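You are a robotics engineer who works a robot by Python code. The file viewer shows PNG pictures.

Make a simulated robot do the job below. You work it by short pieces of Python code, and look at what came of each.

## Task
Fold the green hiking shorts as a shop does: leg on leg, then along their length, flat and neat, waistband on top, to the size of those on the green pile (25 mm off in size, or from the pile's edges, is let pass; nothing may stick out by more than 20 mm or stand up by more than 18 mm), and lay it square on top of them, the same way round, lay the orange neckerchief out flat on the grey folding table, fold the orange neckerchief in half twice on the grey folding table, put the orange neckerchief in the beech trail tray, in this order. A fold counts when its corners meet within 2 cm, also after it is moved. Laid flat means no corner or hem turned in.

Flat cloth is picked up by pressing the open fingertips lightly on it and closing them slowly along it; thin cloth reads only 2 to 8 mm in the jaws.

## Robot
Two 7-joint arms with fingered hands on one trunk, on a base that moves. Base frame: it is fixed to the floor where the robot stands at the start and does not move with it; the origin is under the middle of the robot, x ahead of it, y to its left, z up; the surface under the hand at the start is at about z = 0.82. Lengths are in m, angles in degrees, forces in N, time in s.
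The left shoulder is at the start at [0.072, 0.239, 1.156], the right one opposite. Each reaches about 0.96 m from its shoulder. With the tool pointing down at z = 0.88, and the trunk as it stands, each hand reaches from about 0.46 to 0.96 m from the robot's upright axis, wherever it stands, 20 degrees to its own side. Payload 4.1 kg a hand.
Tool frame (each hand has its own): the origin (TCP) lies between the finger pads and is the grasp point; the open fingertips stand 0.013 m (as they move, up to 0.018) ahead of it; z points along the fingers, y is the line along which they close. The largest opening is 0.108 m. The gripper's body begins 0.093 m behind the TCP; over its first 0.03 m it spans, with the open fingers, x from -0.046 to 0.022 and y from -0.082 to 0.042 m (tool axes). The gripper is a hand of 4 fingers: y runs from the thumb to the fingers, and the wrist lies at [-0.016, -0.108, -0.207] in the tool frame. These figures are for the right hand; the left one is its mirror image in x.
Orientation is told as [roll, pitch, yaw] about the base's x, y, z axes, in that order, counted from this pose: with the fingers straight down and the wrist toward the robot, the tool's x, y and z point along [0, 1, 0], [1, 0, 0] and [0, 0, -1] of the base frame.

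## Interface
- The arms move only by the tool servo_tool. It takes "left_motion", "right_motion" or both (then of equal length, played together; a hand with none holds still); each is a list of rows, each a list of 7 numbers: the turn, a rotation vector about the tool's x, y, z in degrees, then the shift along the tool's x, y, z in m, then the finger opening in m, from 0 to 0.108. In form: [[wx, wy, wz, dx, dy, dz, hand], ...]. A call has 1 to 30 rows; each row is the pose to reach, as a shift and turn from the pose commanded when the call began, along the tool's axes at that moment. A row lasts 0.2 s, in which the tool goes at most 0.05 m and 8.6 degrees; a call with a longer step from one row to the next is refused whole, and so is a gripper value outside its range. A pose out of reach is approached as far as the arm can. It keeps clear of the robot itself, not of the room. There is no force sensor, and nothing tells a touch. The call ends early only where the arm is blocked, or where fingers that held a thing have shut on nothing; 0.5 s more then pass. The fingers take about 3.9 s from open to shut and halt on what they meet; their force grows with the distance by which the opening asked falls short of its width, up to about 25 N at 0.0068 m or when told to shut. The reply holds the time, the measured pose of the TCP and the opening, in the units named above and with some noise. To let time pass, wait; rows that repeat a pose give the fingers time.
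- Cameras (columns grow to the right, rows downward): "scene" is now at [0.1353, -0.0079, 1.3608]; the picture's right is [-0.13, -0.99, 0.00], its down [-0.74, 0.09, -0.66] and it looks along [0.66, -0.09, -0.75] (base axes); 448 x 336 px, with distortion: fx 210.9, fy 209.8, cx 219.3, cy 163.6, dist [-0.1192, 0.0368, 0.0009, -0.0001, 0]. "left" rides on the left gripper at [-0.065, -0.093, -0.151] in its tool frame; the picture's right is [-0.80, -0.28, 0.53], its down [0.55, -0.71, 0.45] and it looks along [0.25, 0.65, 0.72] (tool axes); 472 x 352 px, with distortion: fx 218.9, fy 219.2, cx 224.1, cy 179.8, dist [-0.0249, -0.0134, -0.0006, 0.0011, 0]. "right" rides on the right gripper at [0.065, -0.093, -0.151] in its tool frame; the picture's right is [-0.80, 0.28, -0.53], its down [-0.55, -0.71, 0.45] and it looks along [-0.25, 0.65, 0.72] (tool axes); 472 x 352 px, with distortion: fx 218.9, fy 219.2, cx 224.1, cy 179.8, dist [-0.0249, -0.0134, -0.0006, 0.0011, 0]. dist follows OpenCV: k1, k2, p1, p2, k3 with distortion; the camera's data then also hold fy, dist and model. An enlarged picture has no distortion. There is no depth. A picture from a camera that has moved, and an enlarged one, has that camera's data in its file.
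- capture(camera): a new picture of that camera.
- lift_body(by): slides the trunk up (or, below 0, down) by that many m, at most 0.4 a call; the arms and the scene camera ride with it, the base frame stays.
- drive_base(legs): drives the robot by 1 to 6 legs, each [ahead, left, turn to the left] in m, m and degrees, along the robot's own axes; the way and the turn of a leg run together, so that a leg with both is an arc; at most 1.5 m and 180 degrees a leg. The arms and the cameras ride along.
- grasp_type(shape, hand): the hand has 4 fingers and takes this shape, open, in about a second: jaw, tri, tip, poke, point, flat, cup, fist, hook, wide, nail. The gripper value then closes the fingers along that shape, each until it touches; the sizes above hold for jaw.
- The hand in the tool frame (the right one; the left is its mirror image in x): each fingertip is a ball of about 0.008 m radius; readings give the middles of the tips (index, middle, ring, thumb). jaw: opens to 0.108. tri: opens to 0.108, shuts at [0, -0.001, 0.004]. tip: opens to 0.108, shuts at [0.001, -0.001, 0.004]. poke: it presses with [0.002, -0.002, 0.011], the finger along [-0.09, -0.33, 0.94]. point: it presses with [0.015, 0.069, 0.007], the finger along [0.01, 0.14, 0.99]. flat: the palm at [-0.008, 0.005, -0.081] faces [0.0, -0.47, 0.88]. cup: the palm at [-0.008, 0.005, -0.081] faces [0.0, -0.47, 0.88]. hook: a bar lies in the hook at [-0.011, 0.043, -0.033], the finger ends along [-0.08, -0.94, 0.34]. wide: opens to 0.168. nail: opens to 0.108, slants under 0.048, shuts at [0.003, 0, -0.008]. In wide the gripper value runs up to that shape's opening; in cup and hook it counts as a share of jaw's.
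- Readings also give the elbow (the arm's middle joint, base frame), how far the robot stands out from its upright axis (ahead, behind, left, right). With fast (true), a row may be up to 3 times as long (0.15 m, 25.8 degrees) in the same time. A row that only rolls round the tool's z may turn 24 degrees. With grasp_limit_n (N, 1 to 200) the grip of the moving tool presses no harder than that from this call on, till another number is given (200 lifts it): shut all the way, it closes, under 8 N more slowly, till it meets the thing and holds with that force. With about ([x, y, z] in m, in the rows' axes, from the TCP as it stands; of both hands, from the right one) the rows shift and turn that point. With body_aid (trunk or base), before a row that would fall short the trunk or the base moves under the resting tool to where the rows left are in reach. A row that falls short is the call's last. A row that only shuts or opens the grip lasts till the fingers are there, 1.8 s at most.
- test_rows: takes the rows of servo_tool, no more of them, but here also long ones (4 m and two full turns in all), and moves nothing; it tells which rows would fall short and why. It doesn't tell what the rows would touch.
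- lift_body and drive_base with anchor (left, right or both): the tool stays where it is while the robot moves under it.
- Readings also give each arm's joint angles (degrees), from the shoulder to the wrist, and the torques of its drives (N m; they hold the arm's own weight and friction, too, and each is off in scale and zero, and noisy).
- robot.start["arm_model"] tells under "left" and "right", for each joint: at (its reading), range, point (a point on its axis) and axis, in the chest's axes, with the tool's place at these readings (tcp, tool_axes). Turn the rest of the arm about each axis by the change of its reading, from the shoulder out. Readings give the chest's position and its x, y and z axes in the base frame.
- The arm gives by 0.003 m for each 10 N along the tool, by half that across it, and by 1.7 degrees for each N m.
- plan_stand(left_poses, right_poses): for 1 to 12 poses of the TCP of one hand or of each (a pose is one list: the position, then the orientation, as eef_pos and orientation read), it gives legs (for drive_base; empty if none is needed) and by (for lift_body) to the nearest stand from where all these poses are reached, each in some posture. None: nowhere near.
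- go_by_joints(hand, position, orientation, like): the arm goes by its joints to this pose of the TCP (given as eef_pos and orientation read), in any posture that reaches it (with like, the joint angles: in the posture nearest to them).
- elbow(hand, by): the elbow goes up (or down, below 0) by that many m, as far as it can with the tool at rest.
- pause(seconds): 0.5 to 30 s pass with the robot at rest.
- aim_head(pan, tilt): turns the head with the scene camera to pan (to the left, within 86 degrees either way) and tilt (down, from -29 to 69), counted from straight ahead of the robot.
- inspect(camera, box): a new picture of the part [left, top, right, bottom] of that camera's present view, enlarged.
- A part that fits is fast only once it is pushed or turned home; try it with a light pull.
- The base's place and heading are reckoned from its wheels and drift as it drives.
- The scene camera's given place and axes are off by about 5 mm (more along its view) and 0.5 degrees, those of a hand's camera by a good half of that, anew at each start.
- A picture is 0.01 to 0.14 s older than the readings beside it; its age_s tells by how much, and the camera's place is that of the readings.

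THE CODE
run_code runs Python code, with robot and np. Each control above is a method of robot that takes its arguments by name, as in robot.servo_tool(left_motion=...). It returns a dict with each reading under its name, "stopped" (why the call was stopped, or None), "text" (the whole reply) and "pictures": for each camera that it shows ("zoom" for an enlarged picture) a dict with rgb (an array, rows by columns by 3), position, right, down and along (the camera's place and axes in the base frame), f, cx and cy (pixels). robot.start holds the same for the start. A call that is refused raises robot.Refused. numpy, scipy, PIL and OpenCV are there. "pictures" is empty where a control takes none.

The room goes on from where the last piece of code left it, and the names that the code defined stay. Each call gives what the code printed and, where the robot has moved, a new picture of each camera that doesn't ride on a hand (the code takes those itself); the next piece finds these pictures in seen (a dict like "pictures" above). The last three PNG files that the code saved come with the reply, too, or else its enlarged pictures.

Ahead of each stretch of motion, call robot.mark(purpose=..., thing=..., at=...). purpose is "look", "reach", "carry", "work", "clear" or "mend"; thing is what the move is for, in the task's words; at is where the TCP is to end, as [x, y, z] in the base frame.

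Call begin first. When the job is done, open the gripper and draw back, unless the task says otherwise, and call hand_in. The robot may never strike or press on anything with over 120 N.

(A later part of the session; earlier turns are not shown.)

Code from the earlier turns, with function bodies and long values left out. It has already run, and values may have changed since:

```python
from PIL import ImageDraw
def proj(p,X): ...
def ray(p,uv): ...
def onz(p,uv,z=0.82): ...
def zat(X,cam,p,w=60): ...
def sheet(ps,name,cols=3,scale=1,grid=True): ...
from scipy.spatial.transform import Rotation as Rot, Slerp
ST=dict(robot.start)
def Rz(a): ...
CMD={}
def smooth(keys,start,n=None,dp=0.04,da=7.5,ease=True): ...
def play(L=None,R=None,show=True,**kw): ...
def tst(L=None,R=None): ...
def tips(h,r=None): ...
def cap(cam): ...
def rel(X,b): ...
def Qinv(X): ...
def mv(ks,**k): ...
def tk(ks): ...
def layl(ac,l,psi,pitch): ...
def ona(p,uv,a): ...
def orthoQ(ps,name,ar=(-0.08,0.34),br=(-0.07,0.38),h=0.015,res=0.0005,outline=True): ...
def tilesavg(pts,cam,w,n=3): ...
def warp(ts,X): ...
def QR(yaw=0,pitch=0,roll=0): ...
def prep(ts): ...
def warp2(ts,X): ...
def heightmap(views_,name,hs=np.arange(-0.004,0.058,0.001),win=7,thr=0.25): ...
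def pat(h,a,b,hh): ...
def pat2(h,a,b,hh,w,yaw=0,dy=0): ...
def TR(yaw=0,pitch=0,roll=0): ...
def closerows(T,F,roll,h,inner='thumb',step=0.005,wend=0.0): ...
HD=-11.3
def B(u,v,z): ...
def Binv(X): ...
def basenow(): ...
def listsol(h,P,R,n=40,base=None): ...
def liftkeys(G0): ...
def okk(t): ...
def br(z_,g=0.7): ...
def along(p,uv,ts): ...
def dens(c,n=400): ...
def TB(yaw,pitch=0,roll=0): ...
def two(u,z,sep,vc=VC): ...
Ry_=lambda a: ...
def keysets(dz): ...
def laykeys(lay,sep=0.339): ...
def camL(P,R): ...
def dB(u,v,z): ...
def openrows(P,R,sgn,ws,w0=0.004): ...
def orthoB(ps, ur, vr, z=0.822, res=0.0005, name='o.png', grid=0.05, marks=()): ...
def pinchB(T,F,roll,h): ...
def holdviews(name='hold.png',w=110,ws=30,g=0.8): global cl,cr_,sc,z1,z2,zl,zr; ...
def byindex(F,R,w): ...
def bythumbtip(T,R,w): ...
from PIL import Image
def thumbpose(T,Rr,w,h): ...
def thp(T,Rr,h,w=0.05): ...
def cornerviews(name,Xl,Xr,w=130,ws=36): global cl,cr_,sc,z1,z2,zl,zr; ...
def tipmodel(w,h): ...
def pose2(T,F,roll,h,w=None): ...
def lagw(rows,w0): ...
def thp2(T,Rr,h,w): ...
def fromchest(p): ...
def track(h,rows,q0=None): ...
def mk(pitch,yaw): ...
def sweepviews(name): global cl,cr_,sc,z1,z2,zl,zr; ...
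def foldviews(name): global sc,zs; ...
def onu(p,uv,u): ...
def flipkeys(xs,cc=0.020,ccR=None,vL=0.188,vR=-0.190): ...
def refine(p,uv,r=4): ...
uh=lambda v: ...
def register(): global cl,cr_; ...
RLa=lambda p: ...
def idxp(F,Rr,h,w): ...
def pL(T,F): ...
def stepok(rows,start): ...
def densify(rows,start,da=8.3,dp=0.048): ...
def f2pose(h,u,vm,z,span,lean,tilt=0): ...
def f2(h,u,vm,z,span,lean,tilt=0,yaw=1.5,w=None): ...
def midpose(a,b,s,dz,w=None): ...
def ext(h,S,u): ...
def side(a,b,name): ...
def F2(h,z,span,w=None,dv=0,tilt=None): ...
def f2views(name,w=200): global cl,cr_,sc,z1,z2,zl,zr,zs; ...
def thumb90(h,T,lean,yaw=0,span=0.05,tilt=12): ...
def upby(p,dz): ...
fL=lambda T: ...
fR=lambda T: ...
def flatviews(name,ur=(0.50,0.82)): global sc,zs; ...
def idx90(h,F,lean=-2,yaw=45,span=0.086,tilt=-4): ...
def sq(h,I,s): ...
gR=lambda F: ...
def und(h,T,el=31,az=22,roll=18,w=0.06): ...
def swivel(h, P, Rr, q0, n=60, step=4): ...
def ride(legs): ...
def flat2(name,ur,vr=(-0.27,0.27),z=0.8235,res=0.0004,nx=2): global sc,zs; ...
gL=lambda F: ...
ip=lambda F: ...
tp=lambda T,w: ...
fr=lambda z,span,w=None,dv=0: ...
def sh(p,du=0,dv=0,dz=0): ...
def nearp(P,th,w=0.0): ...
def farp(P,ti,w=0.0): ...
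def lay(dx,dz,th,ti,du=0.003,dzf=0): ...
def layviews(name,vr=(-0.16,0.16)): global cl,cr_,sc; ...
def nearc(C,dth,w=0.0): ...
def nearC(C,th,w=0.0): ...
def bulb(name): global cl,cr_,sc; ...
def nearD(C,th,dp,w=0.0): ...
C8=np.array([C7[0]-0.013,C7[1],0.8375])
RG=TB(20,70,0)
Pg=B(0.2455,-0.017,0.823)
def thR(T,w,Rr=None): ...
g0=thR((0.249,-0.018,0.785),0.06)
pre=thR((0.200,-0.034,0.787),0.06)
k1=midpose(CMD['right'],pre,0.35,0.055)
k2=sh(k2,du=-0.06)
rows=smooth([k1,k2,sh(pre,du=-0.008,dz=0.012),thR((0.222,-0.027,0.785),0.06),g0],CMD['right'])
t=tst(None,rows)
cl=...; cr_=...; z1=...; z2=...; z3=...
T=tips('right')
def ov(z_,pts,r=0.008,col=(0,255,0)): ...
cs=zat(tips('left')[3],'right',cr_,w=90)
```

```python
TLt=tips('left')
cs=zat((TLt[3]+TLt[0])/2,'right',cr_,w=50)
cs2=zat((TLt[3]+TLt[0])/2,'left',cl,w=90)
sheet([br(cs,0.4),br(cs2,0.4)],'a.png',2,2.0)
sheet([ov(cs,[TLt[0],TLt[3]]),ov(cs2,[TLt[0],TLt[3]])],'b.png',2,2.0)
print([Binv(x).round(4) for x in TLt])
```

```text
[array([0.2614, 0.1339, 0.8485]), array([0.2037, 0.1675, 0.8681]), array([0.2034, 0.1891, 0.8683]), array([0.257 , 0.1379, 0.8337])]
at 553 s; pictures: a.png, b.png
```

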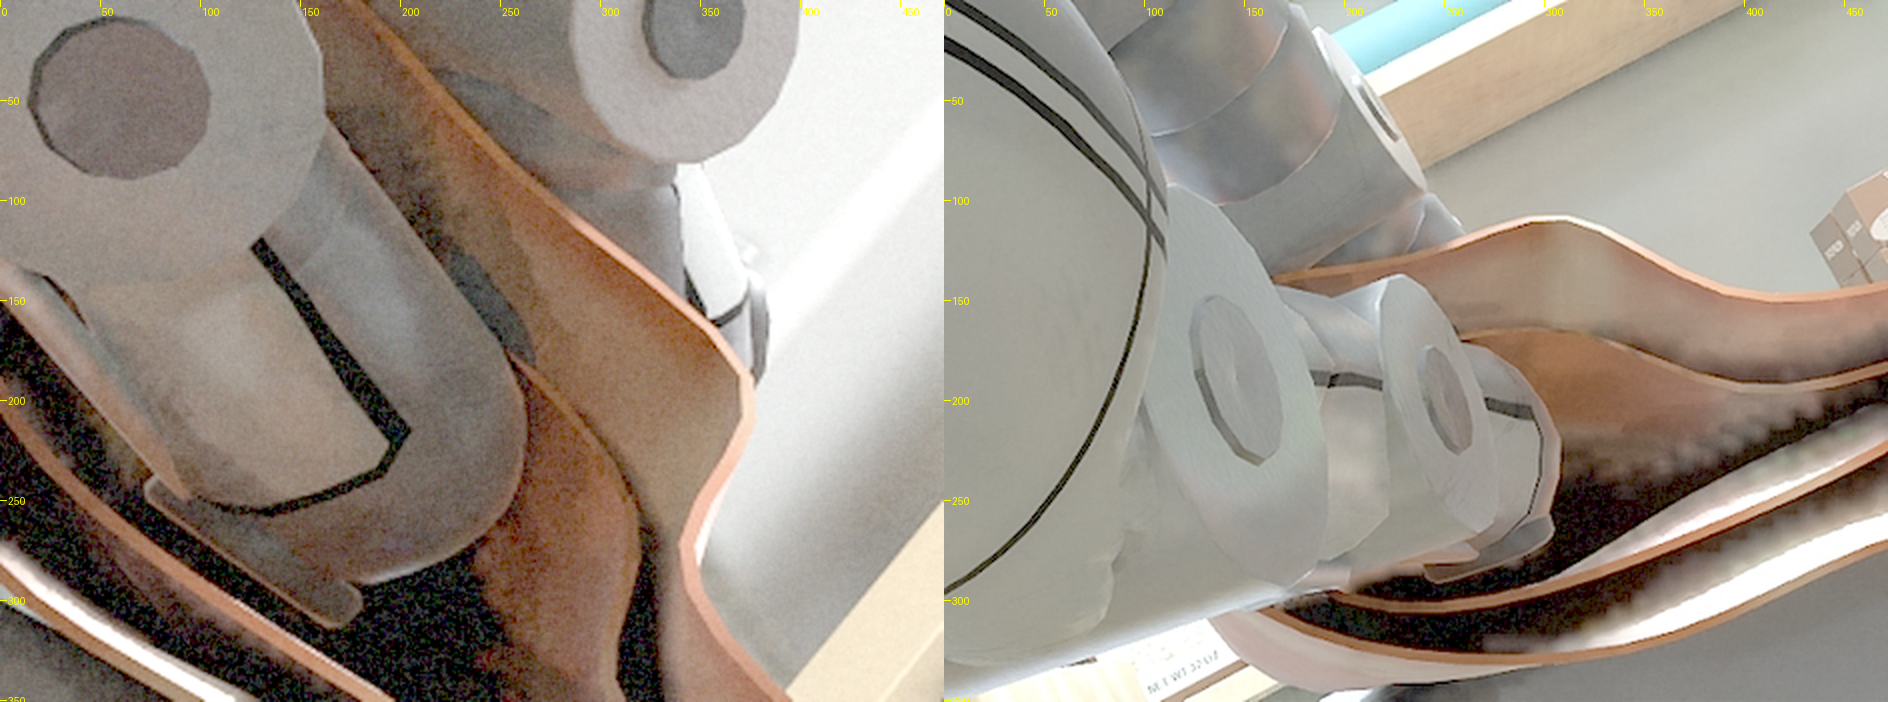

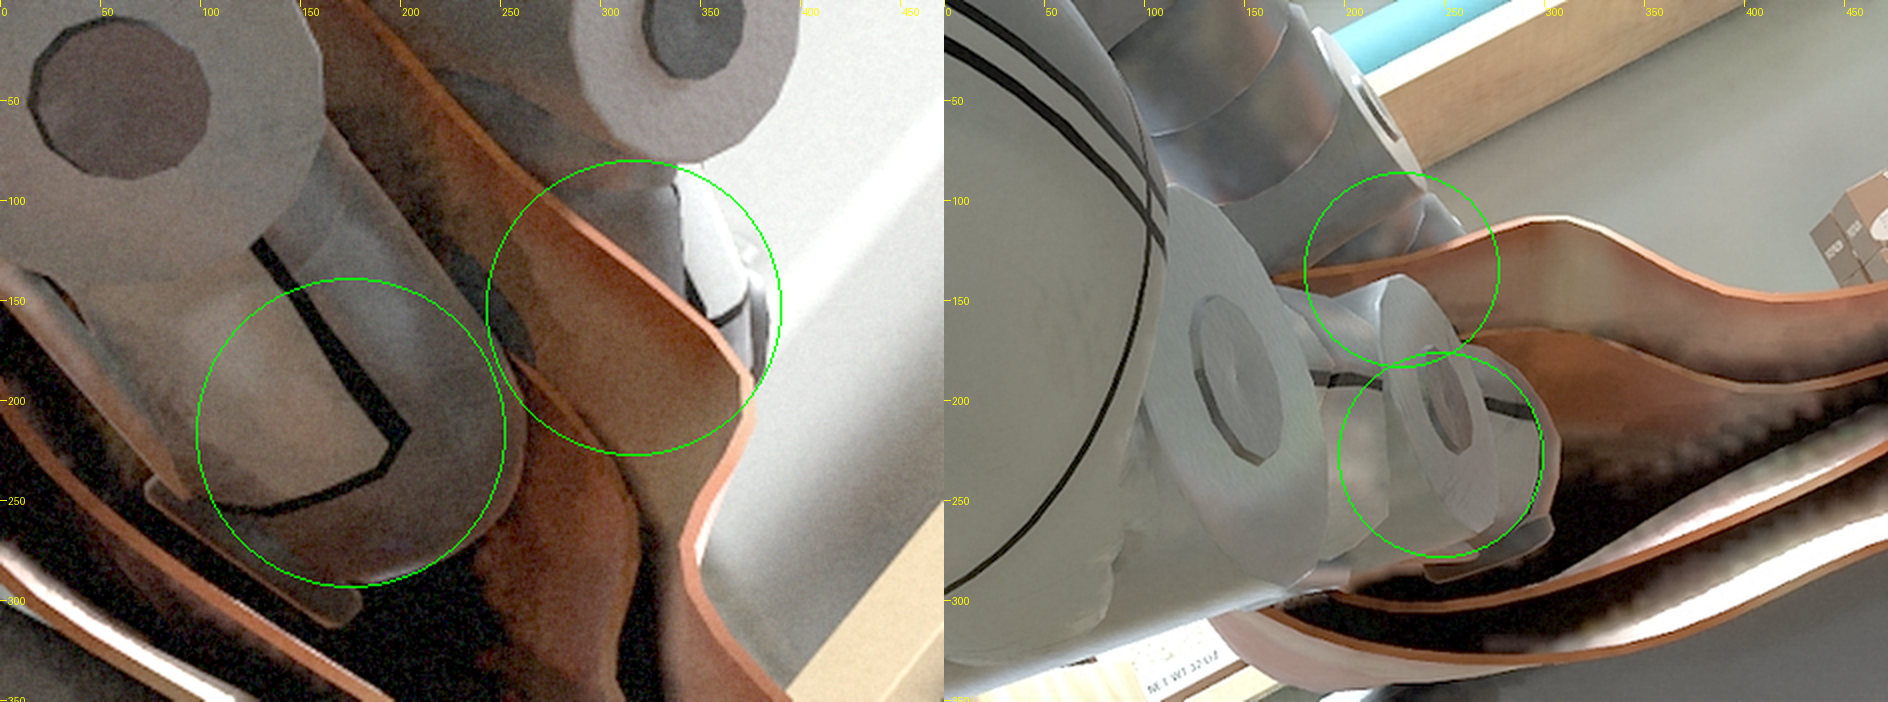

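```python
def curve3(pa,ca,pb,cb):
    # for points on curve ca in picture pa find the crossing with polyline cb in pb
    cb=np.array(cb,float); s=np.linspace(0,len(cb)-1,400); cbd=np.c_[np.interp(s,range(len(cb)),cb[:,0]),np.interp(s,range(len(cb)),cb[:,1])]
    for a in ca:
        d=ray(pa,np.array(a,float)); o=np.array(pa['position']); ts=np.linspace(0.12,0.35,1200); X=o+ts[:,None]*d
        uv=proj(pb,X); D=np.linalg.norm(uv[:,None]-cbd[None],axis=2); i,j=np.unravel_index(D.argmin(),D.shape)
        print('  ',a,Binv(X[i]).round(4),round(D[i,j],1))
print('TR'); curve3(cs,[(230,65),(290,113),(350,162),(373,195),(358,240),(344,280),(360,320)],cs2,[(165,139),(200,135),(250,124),(290,110),(312,109),(350,126),(385,145),(420,149),(470,144)])
print('LR'); curve3(cs,[(262,185),(290,208),(312,238),(319,265),(313,300),(310,335)],cs2,[(258,171),(280,165),(305,165),(335,173),(370,186),(400,194),(430,194),(470,186)])
print('LL'); curve3(cs,[(10,210),(50,250),(100,290),(150,324),(190,349)],cs2,[(165,289),(200,298),(240,305),(280,301),(320,289),(370,270),(420,248),(470,222)])
print('TL'); curve3(cs,[(5,282),(50,310),(100,343)],cs2,[(160,303),(200,319),(250,329),(300,329),(350,319),(400,300),(470,270)])
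```

```text
TR
   (230, 65) [0.2289 0.1219 0.8411] 0.3
   (290, 113) [0.2482 0.1292 0.8465] 0.0
   (350, 162) [0.2517 0.1233 0.846 ] 0.1
   (373, 195) [0.2533 0.1201 0.8445] 0.3
   (358, 240) [0.2505 0.1162 0.8386] 0.3
   (344, 280) [0.2473 0.1123 0.8333] 0.1
   (360, 320) [0.2426 0.1052 0.8292] 0.3
LR
   (262, 185) [0.252  0.1292 0.8396] 0.5
   (290, 208) [0.257  0.1288 0.8403] 2.3
   (312, 238) [0.2607 0.1274 0.8396] 0.1
   (319, 265) [0.2592 0.1238 0.8369] 0.1
   (313, 300) [0.2565 0.1198 0.8325] 0.3
   (310, 335) [0.2543 0.1161 0.8286] 0.3
LL
   (10, 210) [0.2324 0.131  0.8205] 0.1
   (50, 250) [0.2556 0.1447 0.8242] 0.1
   (100, 290) [0.2674 0.1468 0.8255] 0.1
   (150, 324) [0.2422 0.1209 0.8194] 0.1
   (190, 349) [0.2936 0.1535 0.8299] 0.2
TL
   (5, 282) [0.236  0.1295 0.8152] 0.1
   (50, 310) [0.2602 0.1439 0.8196] 0.3
   (100, 343) [0.2739 0.1477 0.8216] 0.3
at 553 s; pictures: none, as the robot has not moved
```

```python
ws=np.linspace(0.055,0.0,12)
rows=[]
for w in ws:
    s=1-w/0.06
    zt=0.785+(0.8158-0.785)*min(1,s*1.15); ut=0.249+(0.2458-0.249)*s
    rows.append(thR((ut,-0.018,zt),float(w)))
rows+= [rows[-1]]*2
t=tst(None,rows); print(t)
if okk(t):
    play(None,rows,grasp_limit_n=15)
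    print([Binv(x).round(4) for x in tips('right')])
    sc=cap('scene'); cl=cap('left'); cr_=cap('right')
    X=B(0.247,-0.02,0.822)
    z1=zat(X,'scene',sc,w=40); z2=zat(X,'left',cl,w=80); z3=zat(B(0.247,-0.01,0.822),'right',cr_,w=100); z4=zat(tips('left')[3],'right',cr_,w=90)
    sheet([br(z1,0.7),br(z2,0.55),br(z3,0.5),br(z4,0.5)],'a.png',2,1.8)
```

```text
every row is in reach
t 556.5 stopped None base [-0.208, 0.3543, -11.7] chest [-0.2038, 0.3577, 1.1604]
  left [0.3382, 0.3872, 0.8449] [-3.2, -66.2, -28.1] w 0.0 q [34.3, 56.5, -90.2, 110.7, -79.8, -72.4, 131.8]
  right [0.2964, 0.2345, 0.8224] [0.0, -69.8, 8.6] w 0.0 q [49.8, 35.3, -111.2, 102.1, -69.9, -93.1, 126.6]
  err right [-0.0006  0.0002 -0.0012] [-0.   0.2 -0.1]
["right joints allow a turn about the tool's z of: [140.0, -210.0]"]
[array([ 0.252 , -0.0146,  0.8271]), array([ 0.2016, -0.0456,  0.8357]), array([ 0.1975, -0.0653,  0.8363]), array([ 0.2451, -0.0176,  0.8128])]
at 557 s; pictures: scene, a.png
```

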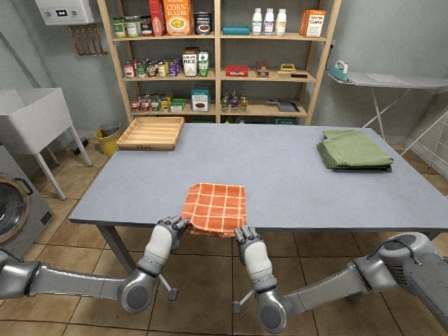

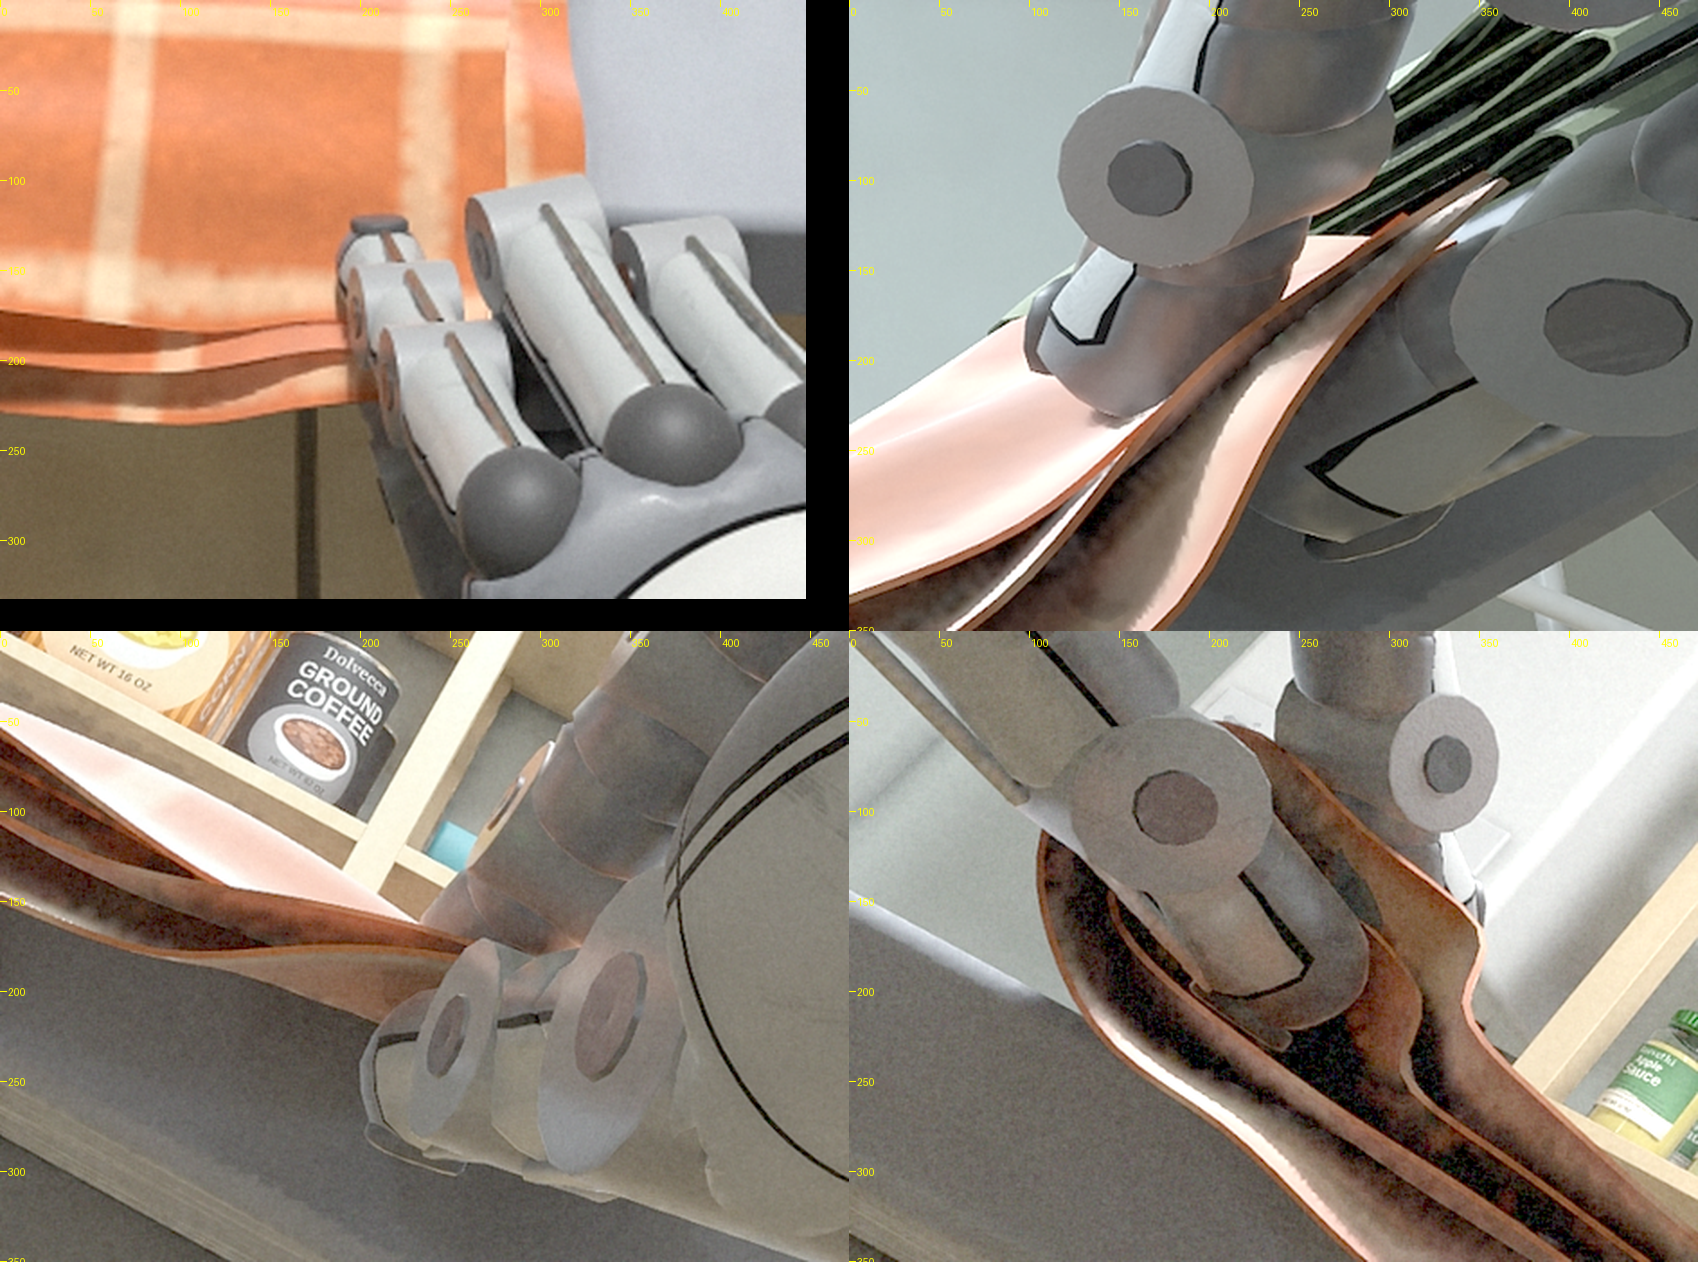

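```python
print(Binv(nearD(C8,0,4)[0]),Binv(CMD['left'][0]))
C9=C8+np.array([0.011,0.001,-0.0005])
rows=[nearD(C8,0,4,0.006),nearD(C8,0,4,0.011),nearD(C8,0,4,0.016),nearD(C8,0,4,0.016)]+[nearD(C8+(C9-C8)*s,0,4,0.016) for s in(0.3,0.7,1.0)]
t=tst(rows,None); print(t)
def lr(name,wl=90,wr=80):
    global sc,cl,cr_,z1,z2,z3,z4
    sc=cap('scene'); cl=cap('left'); cr_=cap('right')
    X=(tips('right')[0]+tips('right')[3])/2
    z1=zat(X+B(0.01,-0.005,0)-B(0,0,0),'scene',sc,w=40); z2=zat(X,'left',cl,w=wr); z3=zat(tips('left')[3],'left',cl,w=110); z4=zat(tips('left')[3],'right',cr_,w=wl)
    sheet([br(z1,0.7),br(z2,0.55),br(z3,0.42),br(z4,0.45)],name,2,1.8)
if okk(t):
    play(rows,None)
    print([Binv(x).round(4) for x in tips('left')])
    lr('a.png')
```

```text
[0.2549 0.1386 0.8454] [0.2549 0.1386 0.8454]
every row is in reach
t 558.6 stopped None base [-0.208, 0.3543, -11.7] chest [-0.2038, 0.3577, 1.1604]
  left [0.3515, 0.3834, 0.8513] [-3.3, -66.1, -28.1] w 0.0168 q [35.4, 56.5, -89.1, 110.2, -78.5, -71.0, 132.1]
  right [0.2964, 0.2345, 0.8225] [0.0, -69.8, 8.7] w 0.0 q [49.8, 35.3, -111.2, 102.1, -69.9, -93.1, 126.6]
  err left [ 0.0016  0.0001 -0.0009] [0.1 0.1 0.1]
["left joints allow a turn about the tool's z of: [300.0, -170.0]"]
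[array([0.2797, 0.1345, 0.8646]), array([0.2273, 0.1634, 0.868 ]), array([0.226 , 0.1835, 0.8681]), array([0.2652, 0.1387, 0.8349])]
at 559 s; pictures: scene, a.png
```

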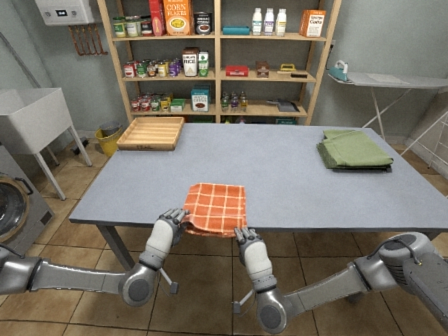

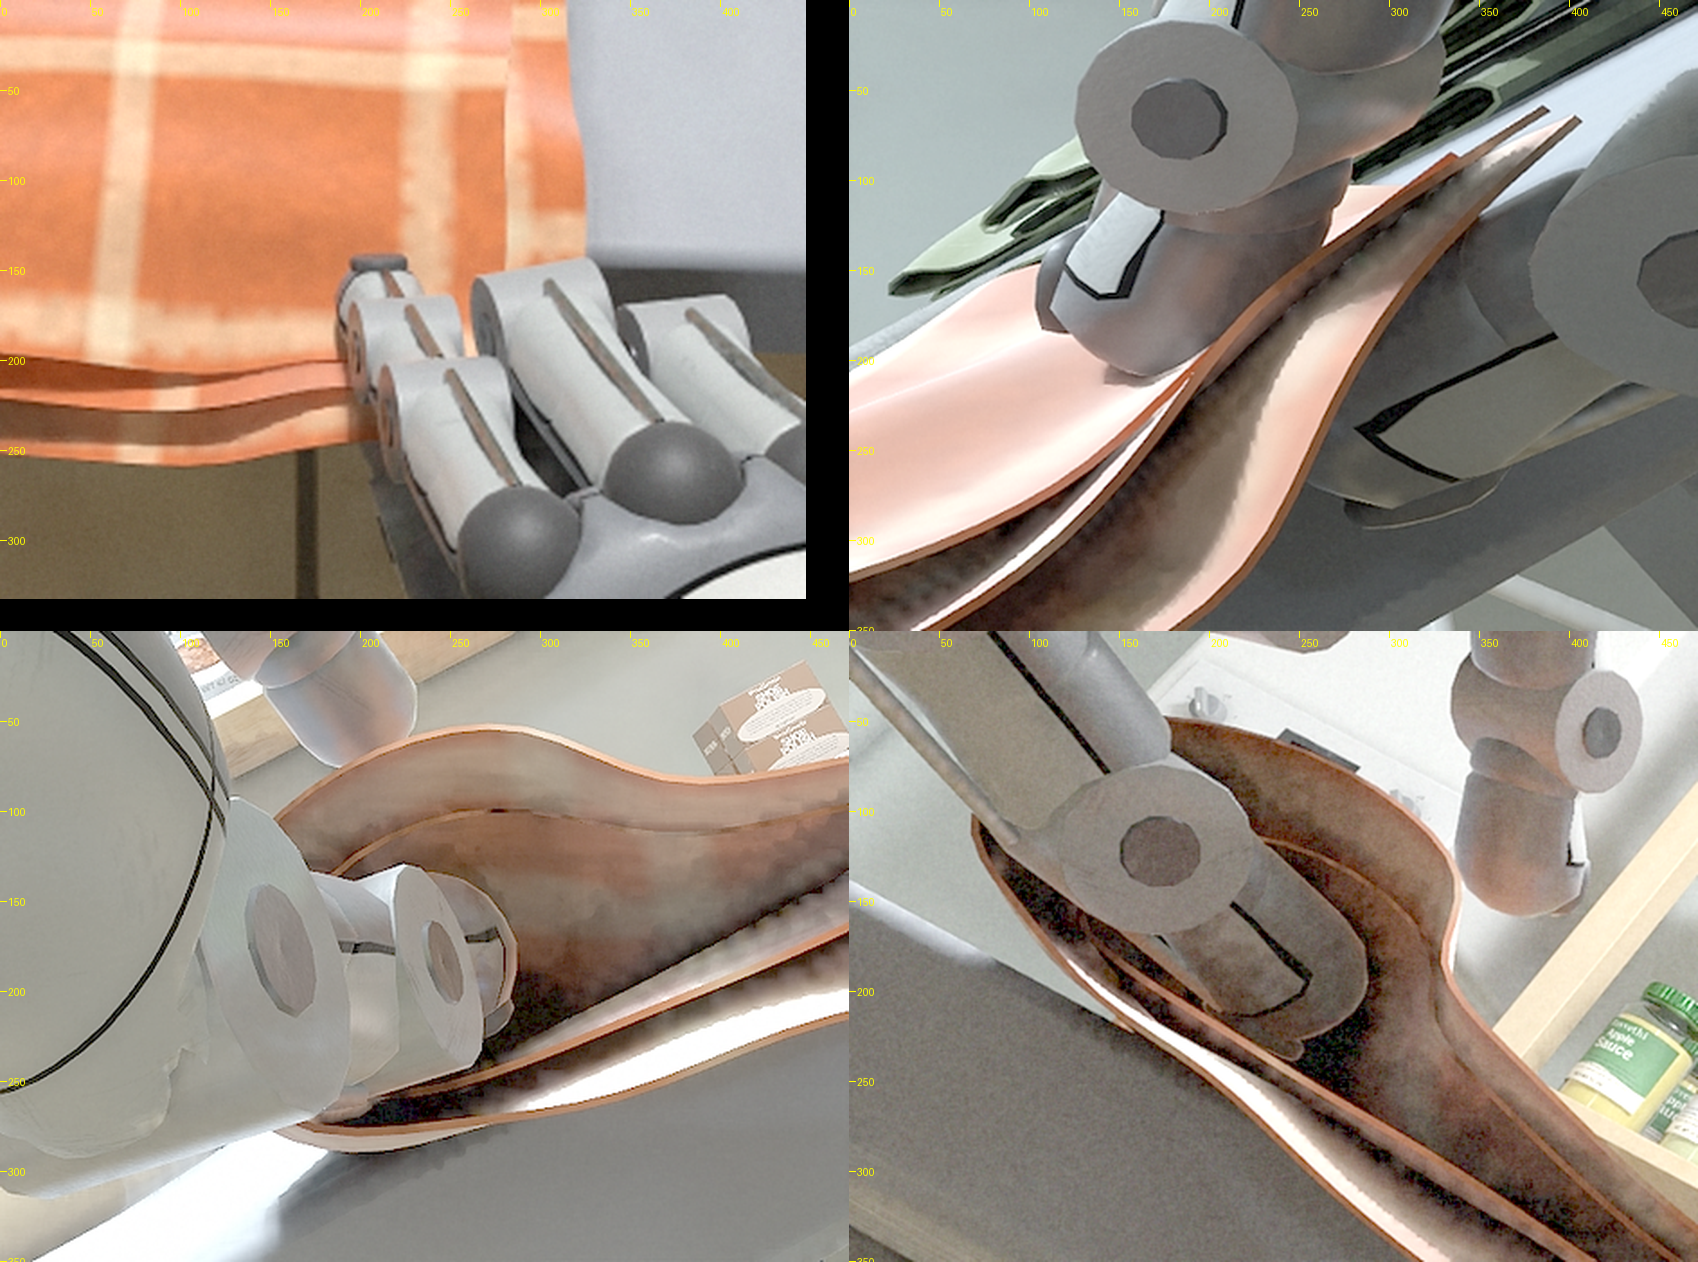

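```python
flat2('o1.png',(0.18,0.50),vr=(-0.12,0.20),z=0.824,res=0.0003,nx=1)
z5=zat(B(0.26,0.13,0.83),'scene',sc,w=36)
sheet([br(z5,0.55),ov(z5,[tips('left')[3],tips('left')[0]])],'b.png',2,2.0)
print('TR'); curve3(z4,[(200,52),(260,68),(310,100),(335,135),(336,160),(330,180),(350,215)],z3,[(150,105),(190,75),(230,58),(270,52),(310,60),(350,77),(390,83),(430,80),(470,75)])
print('LR'); curve3(z4,[(228,116),(260,125),(290,142),(315,168),(325,200),(340,235)],z3,[(185,132),(210,115),(240,104),(280,100),(320,104),(360,110),(400,111),(440,108),(470,104)])
```

```text
TR
   (200, 52) [0.2099 0.1177 0.8366] 0.1
   (260, 68) [0.2265 0.1221 0.8447] 0.1
   (310, 100) [0.2474 0.1269 0.851 ] 0.2
   (335, 135) [0.278 0.14  0.857] 0.3
   (336, 160) [0.2492 0.1159 0.8432] 0.2
   (330, 180) [0.2454 0.1115 0.838 ] 0.1
   (350, 215) [0.2454 0.1039 0.8338] 0.3
LR
   (228, 116) [0.2235 0.1178 0.8334] 0.2
   (260, 125) [0.2615 0.1423 0.846 ] 0.1
   (290, 142) [0.2514 0.1272 0.8428] 0.0
   (315, 168) [0.2589 0.125  0.8426] 0.1
   (325, 200) [0.2564 0.1171 0.837 ] 0.1
   (340, 235) [0.255  0.1091 0.8319] 0.3
at 559 s; pictures: o1.png, b.png
```

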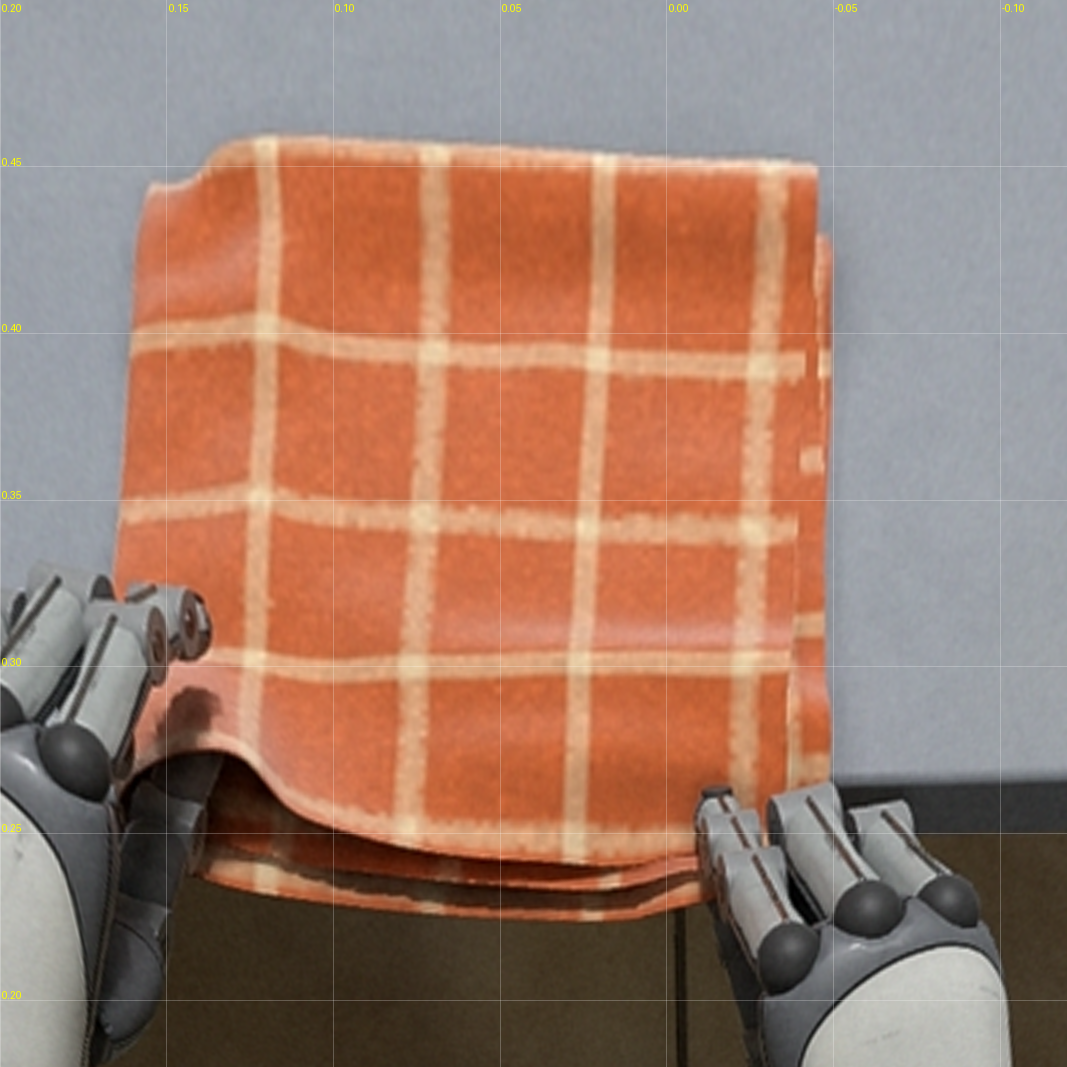

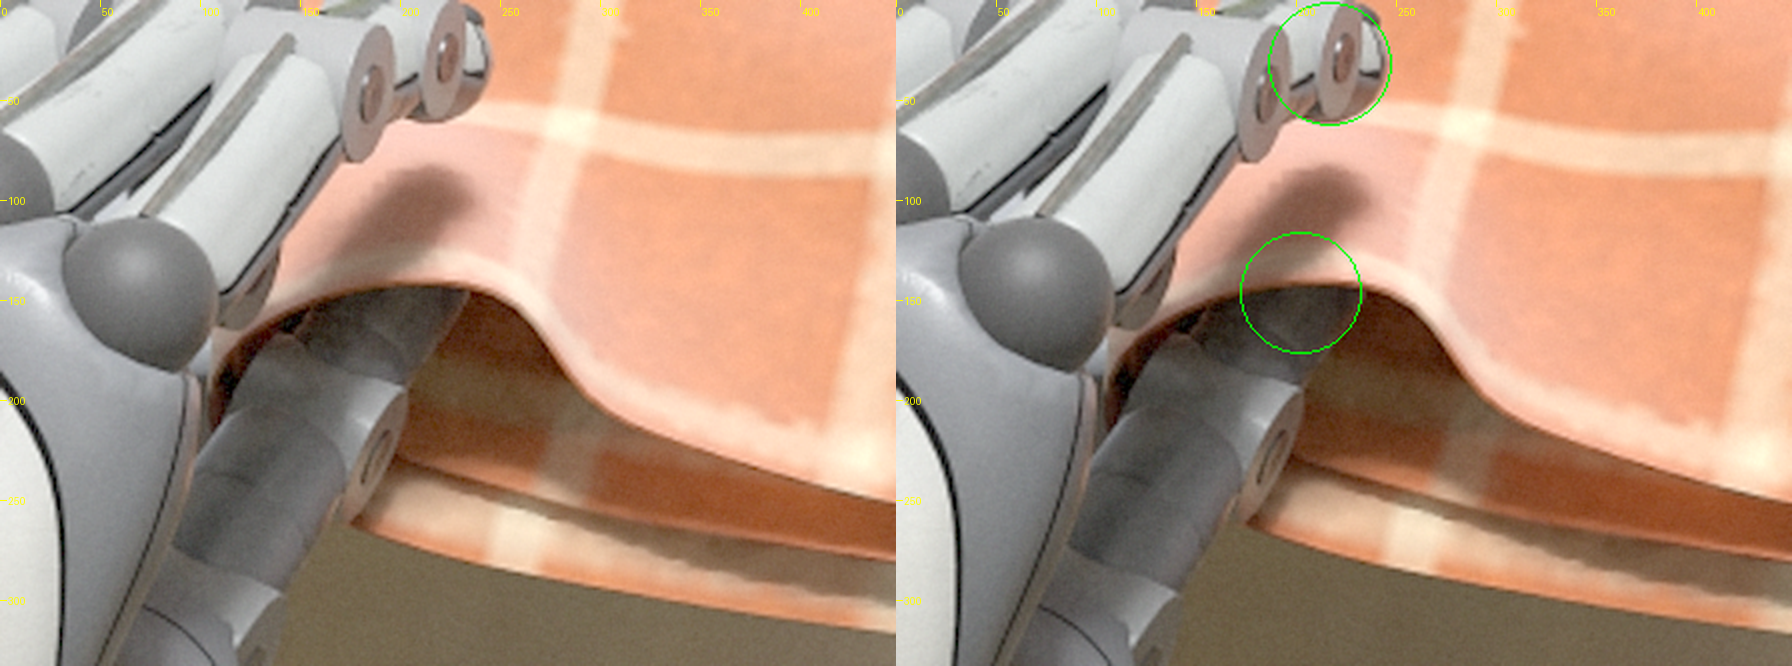

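```python
C10=C9+np.array([0.0,-0.010,0.0])
rows=[nearD(C9+(C10-C9)*0.5,0,4,0.015),nearD(C10,0,4,0.012),nearD(C10,0,4,0.006),nearD(C10,0,4,0.0)]+[nearD(C10,0,4,0.0)]*4
t=tst(rows,None); print(t)
if okk(t):
    play(rows,None,grasp_limit_n=1.5)
    print([Binv(x).round(4) for x in tips('left')])
    lr('a.png')
```

```text
every row is in reach
t 560.8 stopped None base [-0.208, 0.3543, -11.7] chest [-0.2038, 0.3576, 1.1604]
  left [0.3472, 0.3763, 0.8439] [-3.2, -66.2, -28.1] w 0.0 q [34.7, 54.9, -89.1, 109.3, -78.9, -71.2, 131.4]
  right [0.2964, 0.2345, 0.8224] [0.0, -69.8, 8.6] w 0.0 q [49.8, 35.3, -111.2, 102.1, -69.9, -93.1, 126.6]
  err left [ 0.0014  0.0001 -0.001 ] [ 0.1 -0.   0.2]
["left joints allow a turn about the tool's z of: [110.0, -170.0]"]
[array([0.273 , 0.1255, 0.8484]), array([0.224 , 0.1556, 0.8612]), array([0.2211, 0.1762, 0.8611]), array([0.2679, 0.1283, 0.8342])]
at 561 s; pictures: scene, a.png
```

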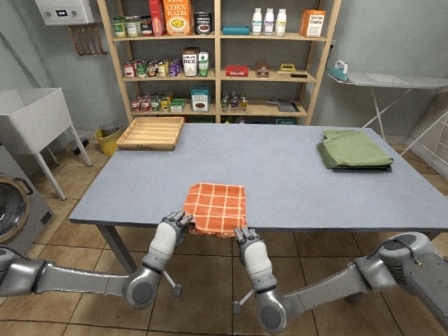

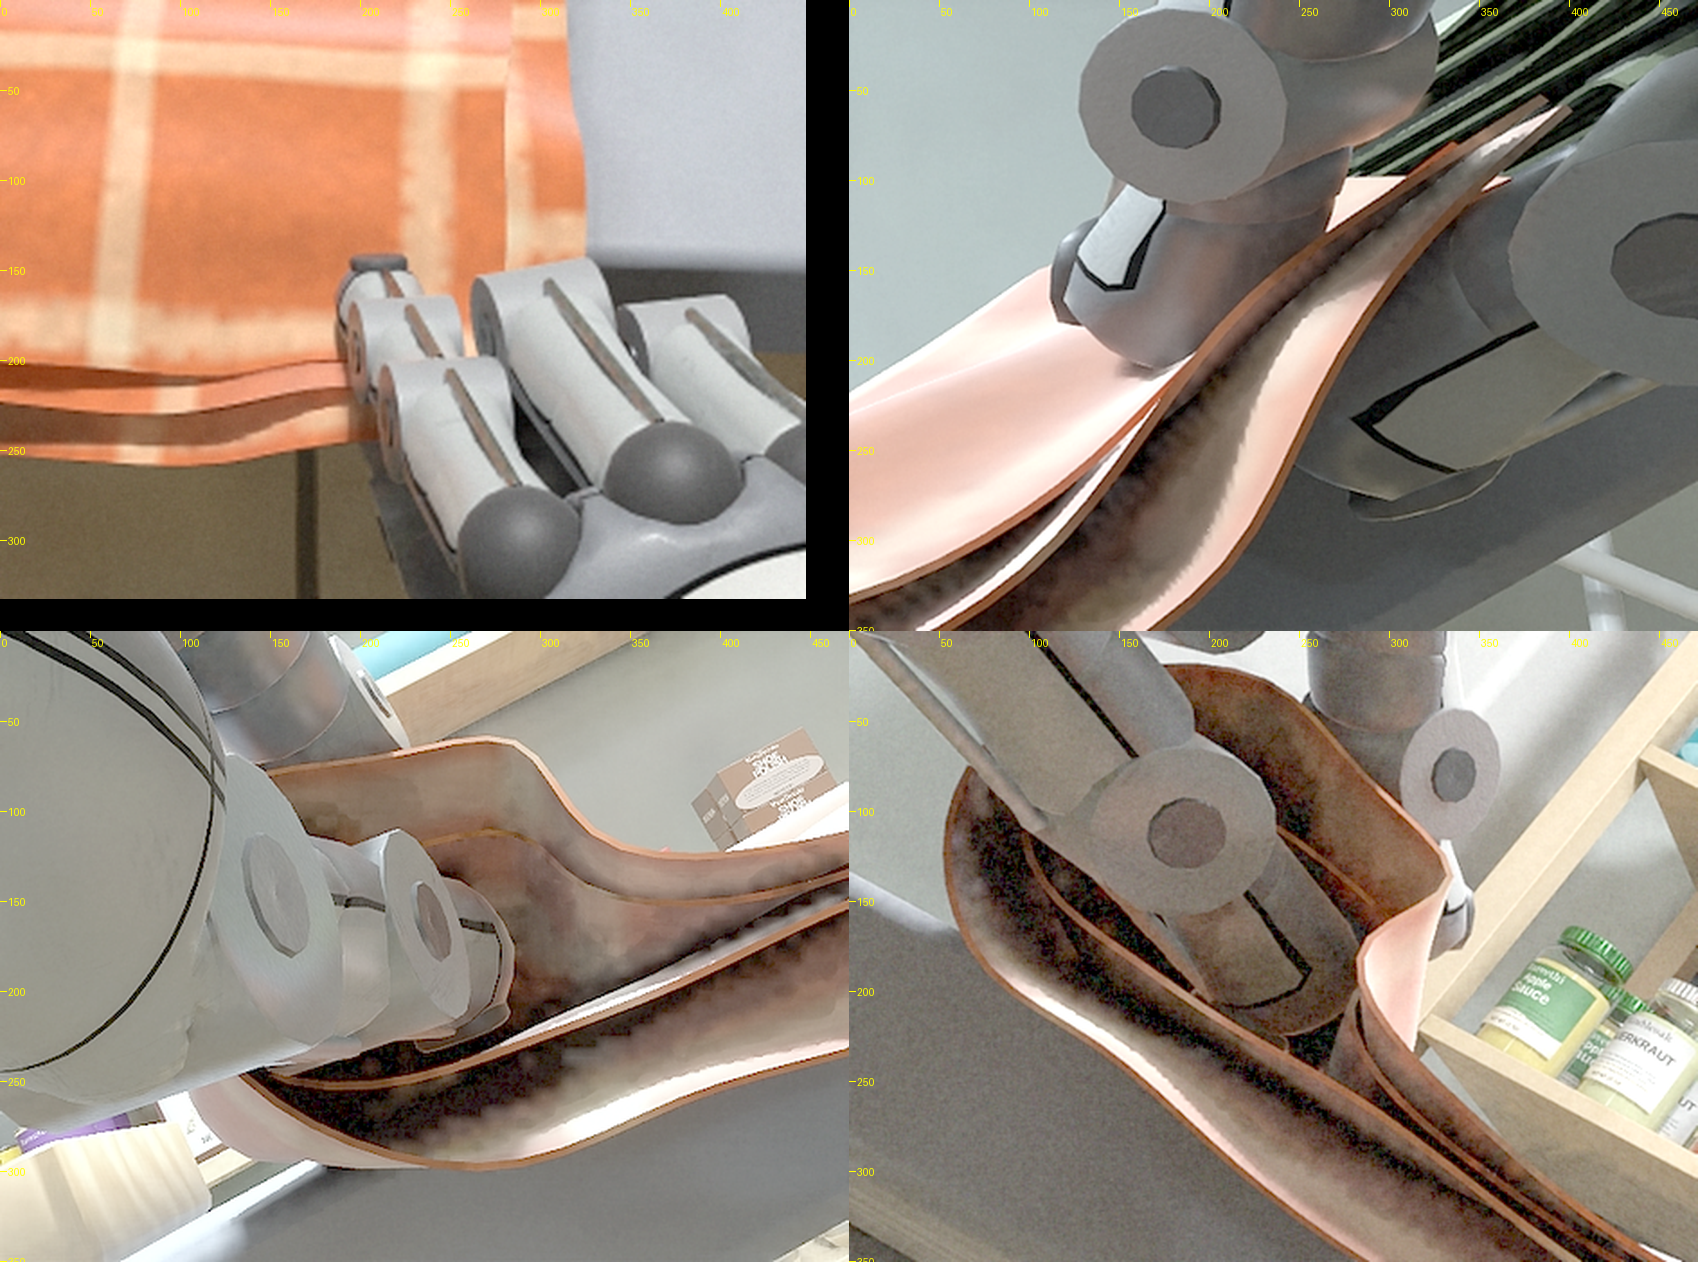

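```python
C11=C10+np.array([-0.002,0.011,0.0])
rows=[nearD(C10+(C11-C10)*s,0,4,0.0) for s in(0.15,0.4,0.65,0.88,1.0)]
t=tst(rows,None); print(t)
if okk(t):
    play(rows,None)
    print([Binv(x).round(4) for x in tips('left')])
    lr('a.png'); flat2('o1.png',(0.18,0.50),vr=(-0.12,0.20),z=0.824,res=0.0003,nx=1)
```

```text
every row is in reach
t 562.2 stopped None base [-0.208, 0.3543, -11.7] chest [-0.2038, 0.3577, 1.1604]
  left [0.3473, 0.3873, 0.8443] [-3.2, -66.1, -28.1] w 0.0 q [34.3, 56.5, -89.0, 109.6, -79.7, -71.1, 132.8]
  right [0.2964, 0.2345, 0.8225] [0.0, -69.8, 8.6] w 0.0 q [49.8, 35.3, -111.2, 102.1, -69.9, -93.1, 126.6]
  err left [ 0.0013 -0.0001 -0.0006] [0.1 0.1 0.2]
["left joints allow a turn about the tool's z of: [290.0, -170.0]"]
[array([0.271 , 0.1363, 0.8488]), array([0.2202, 0.1669, 0.8625]), array([0.2194, 0.1872, 0.862 ]), array([0.2658, 0.1391, 0.8346])]
at 562 s; pictures: scene, a.png, o1.png
```

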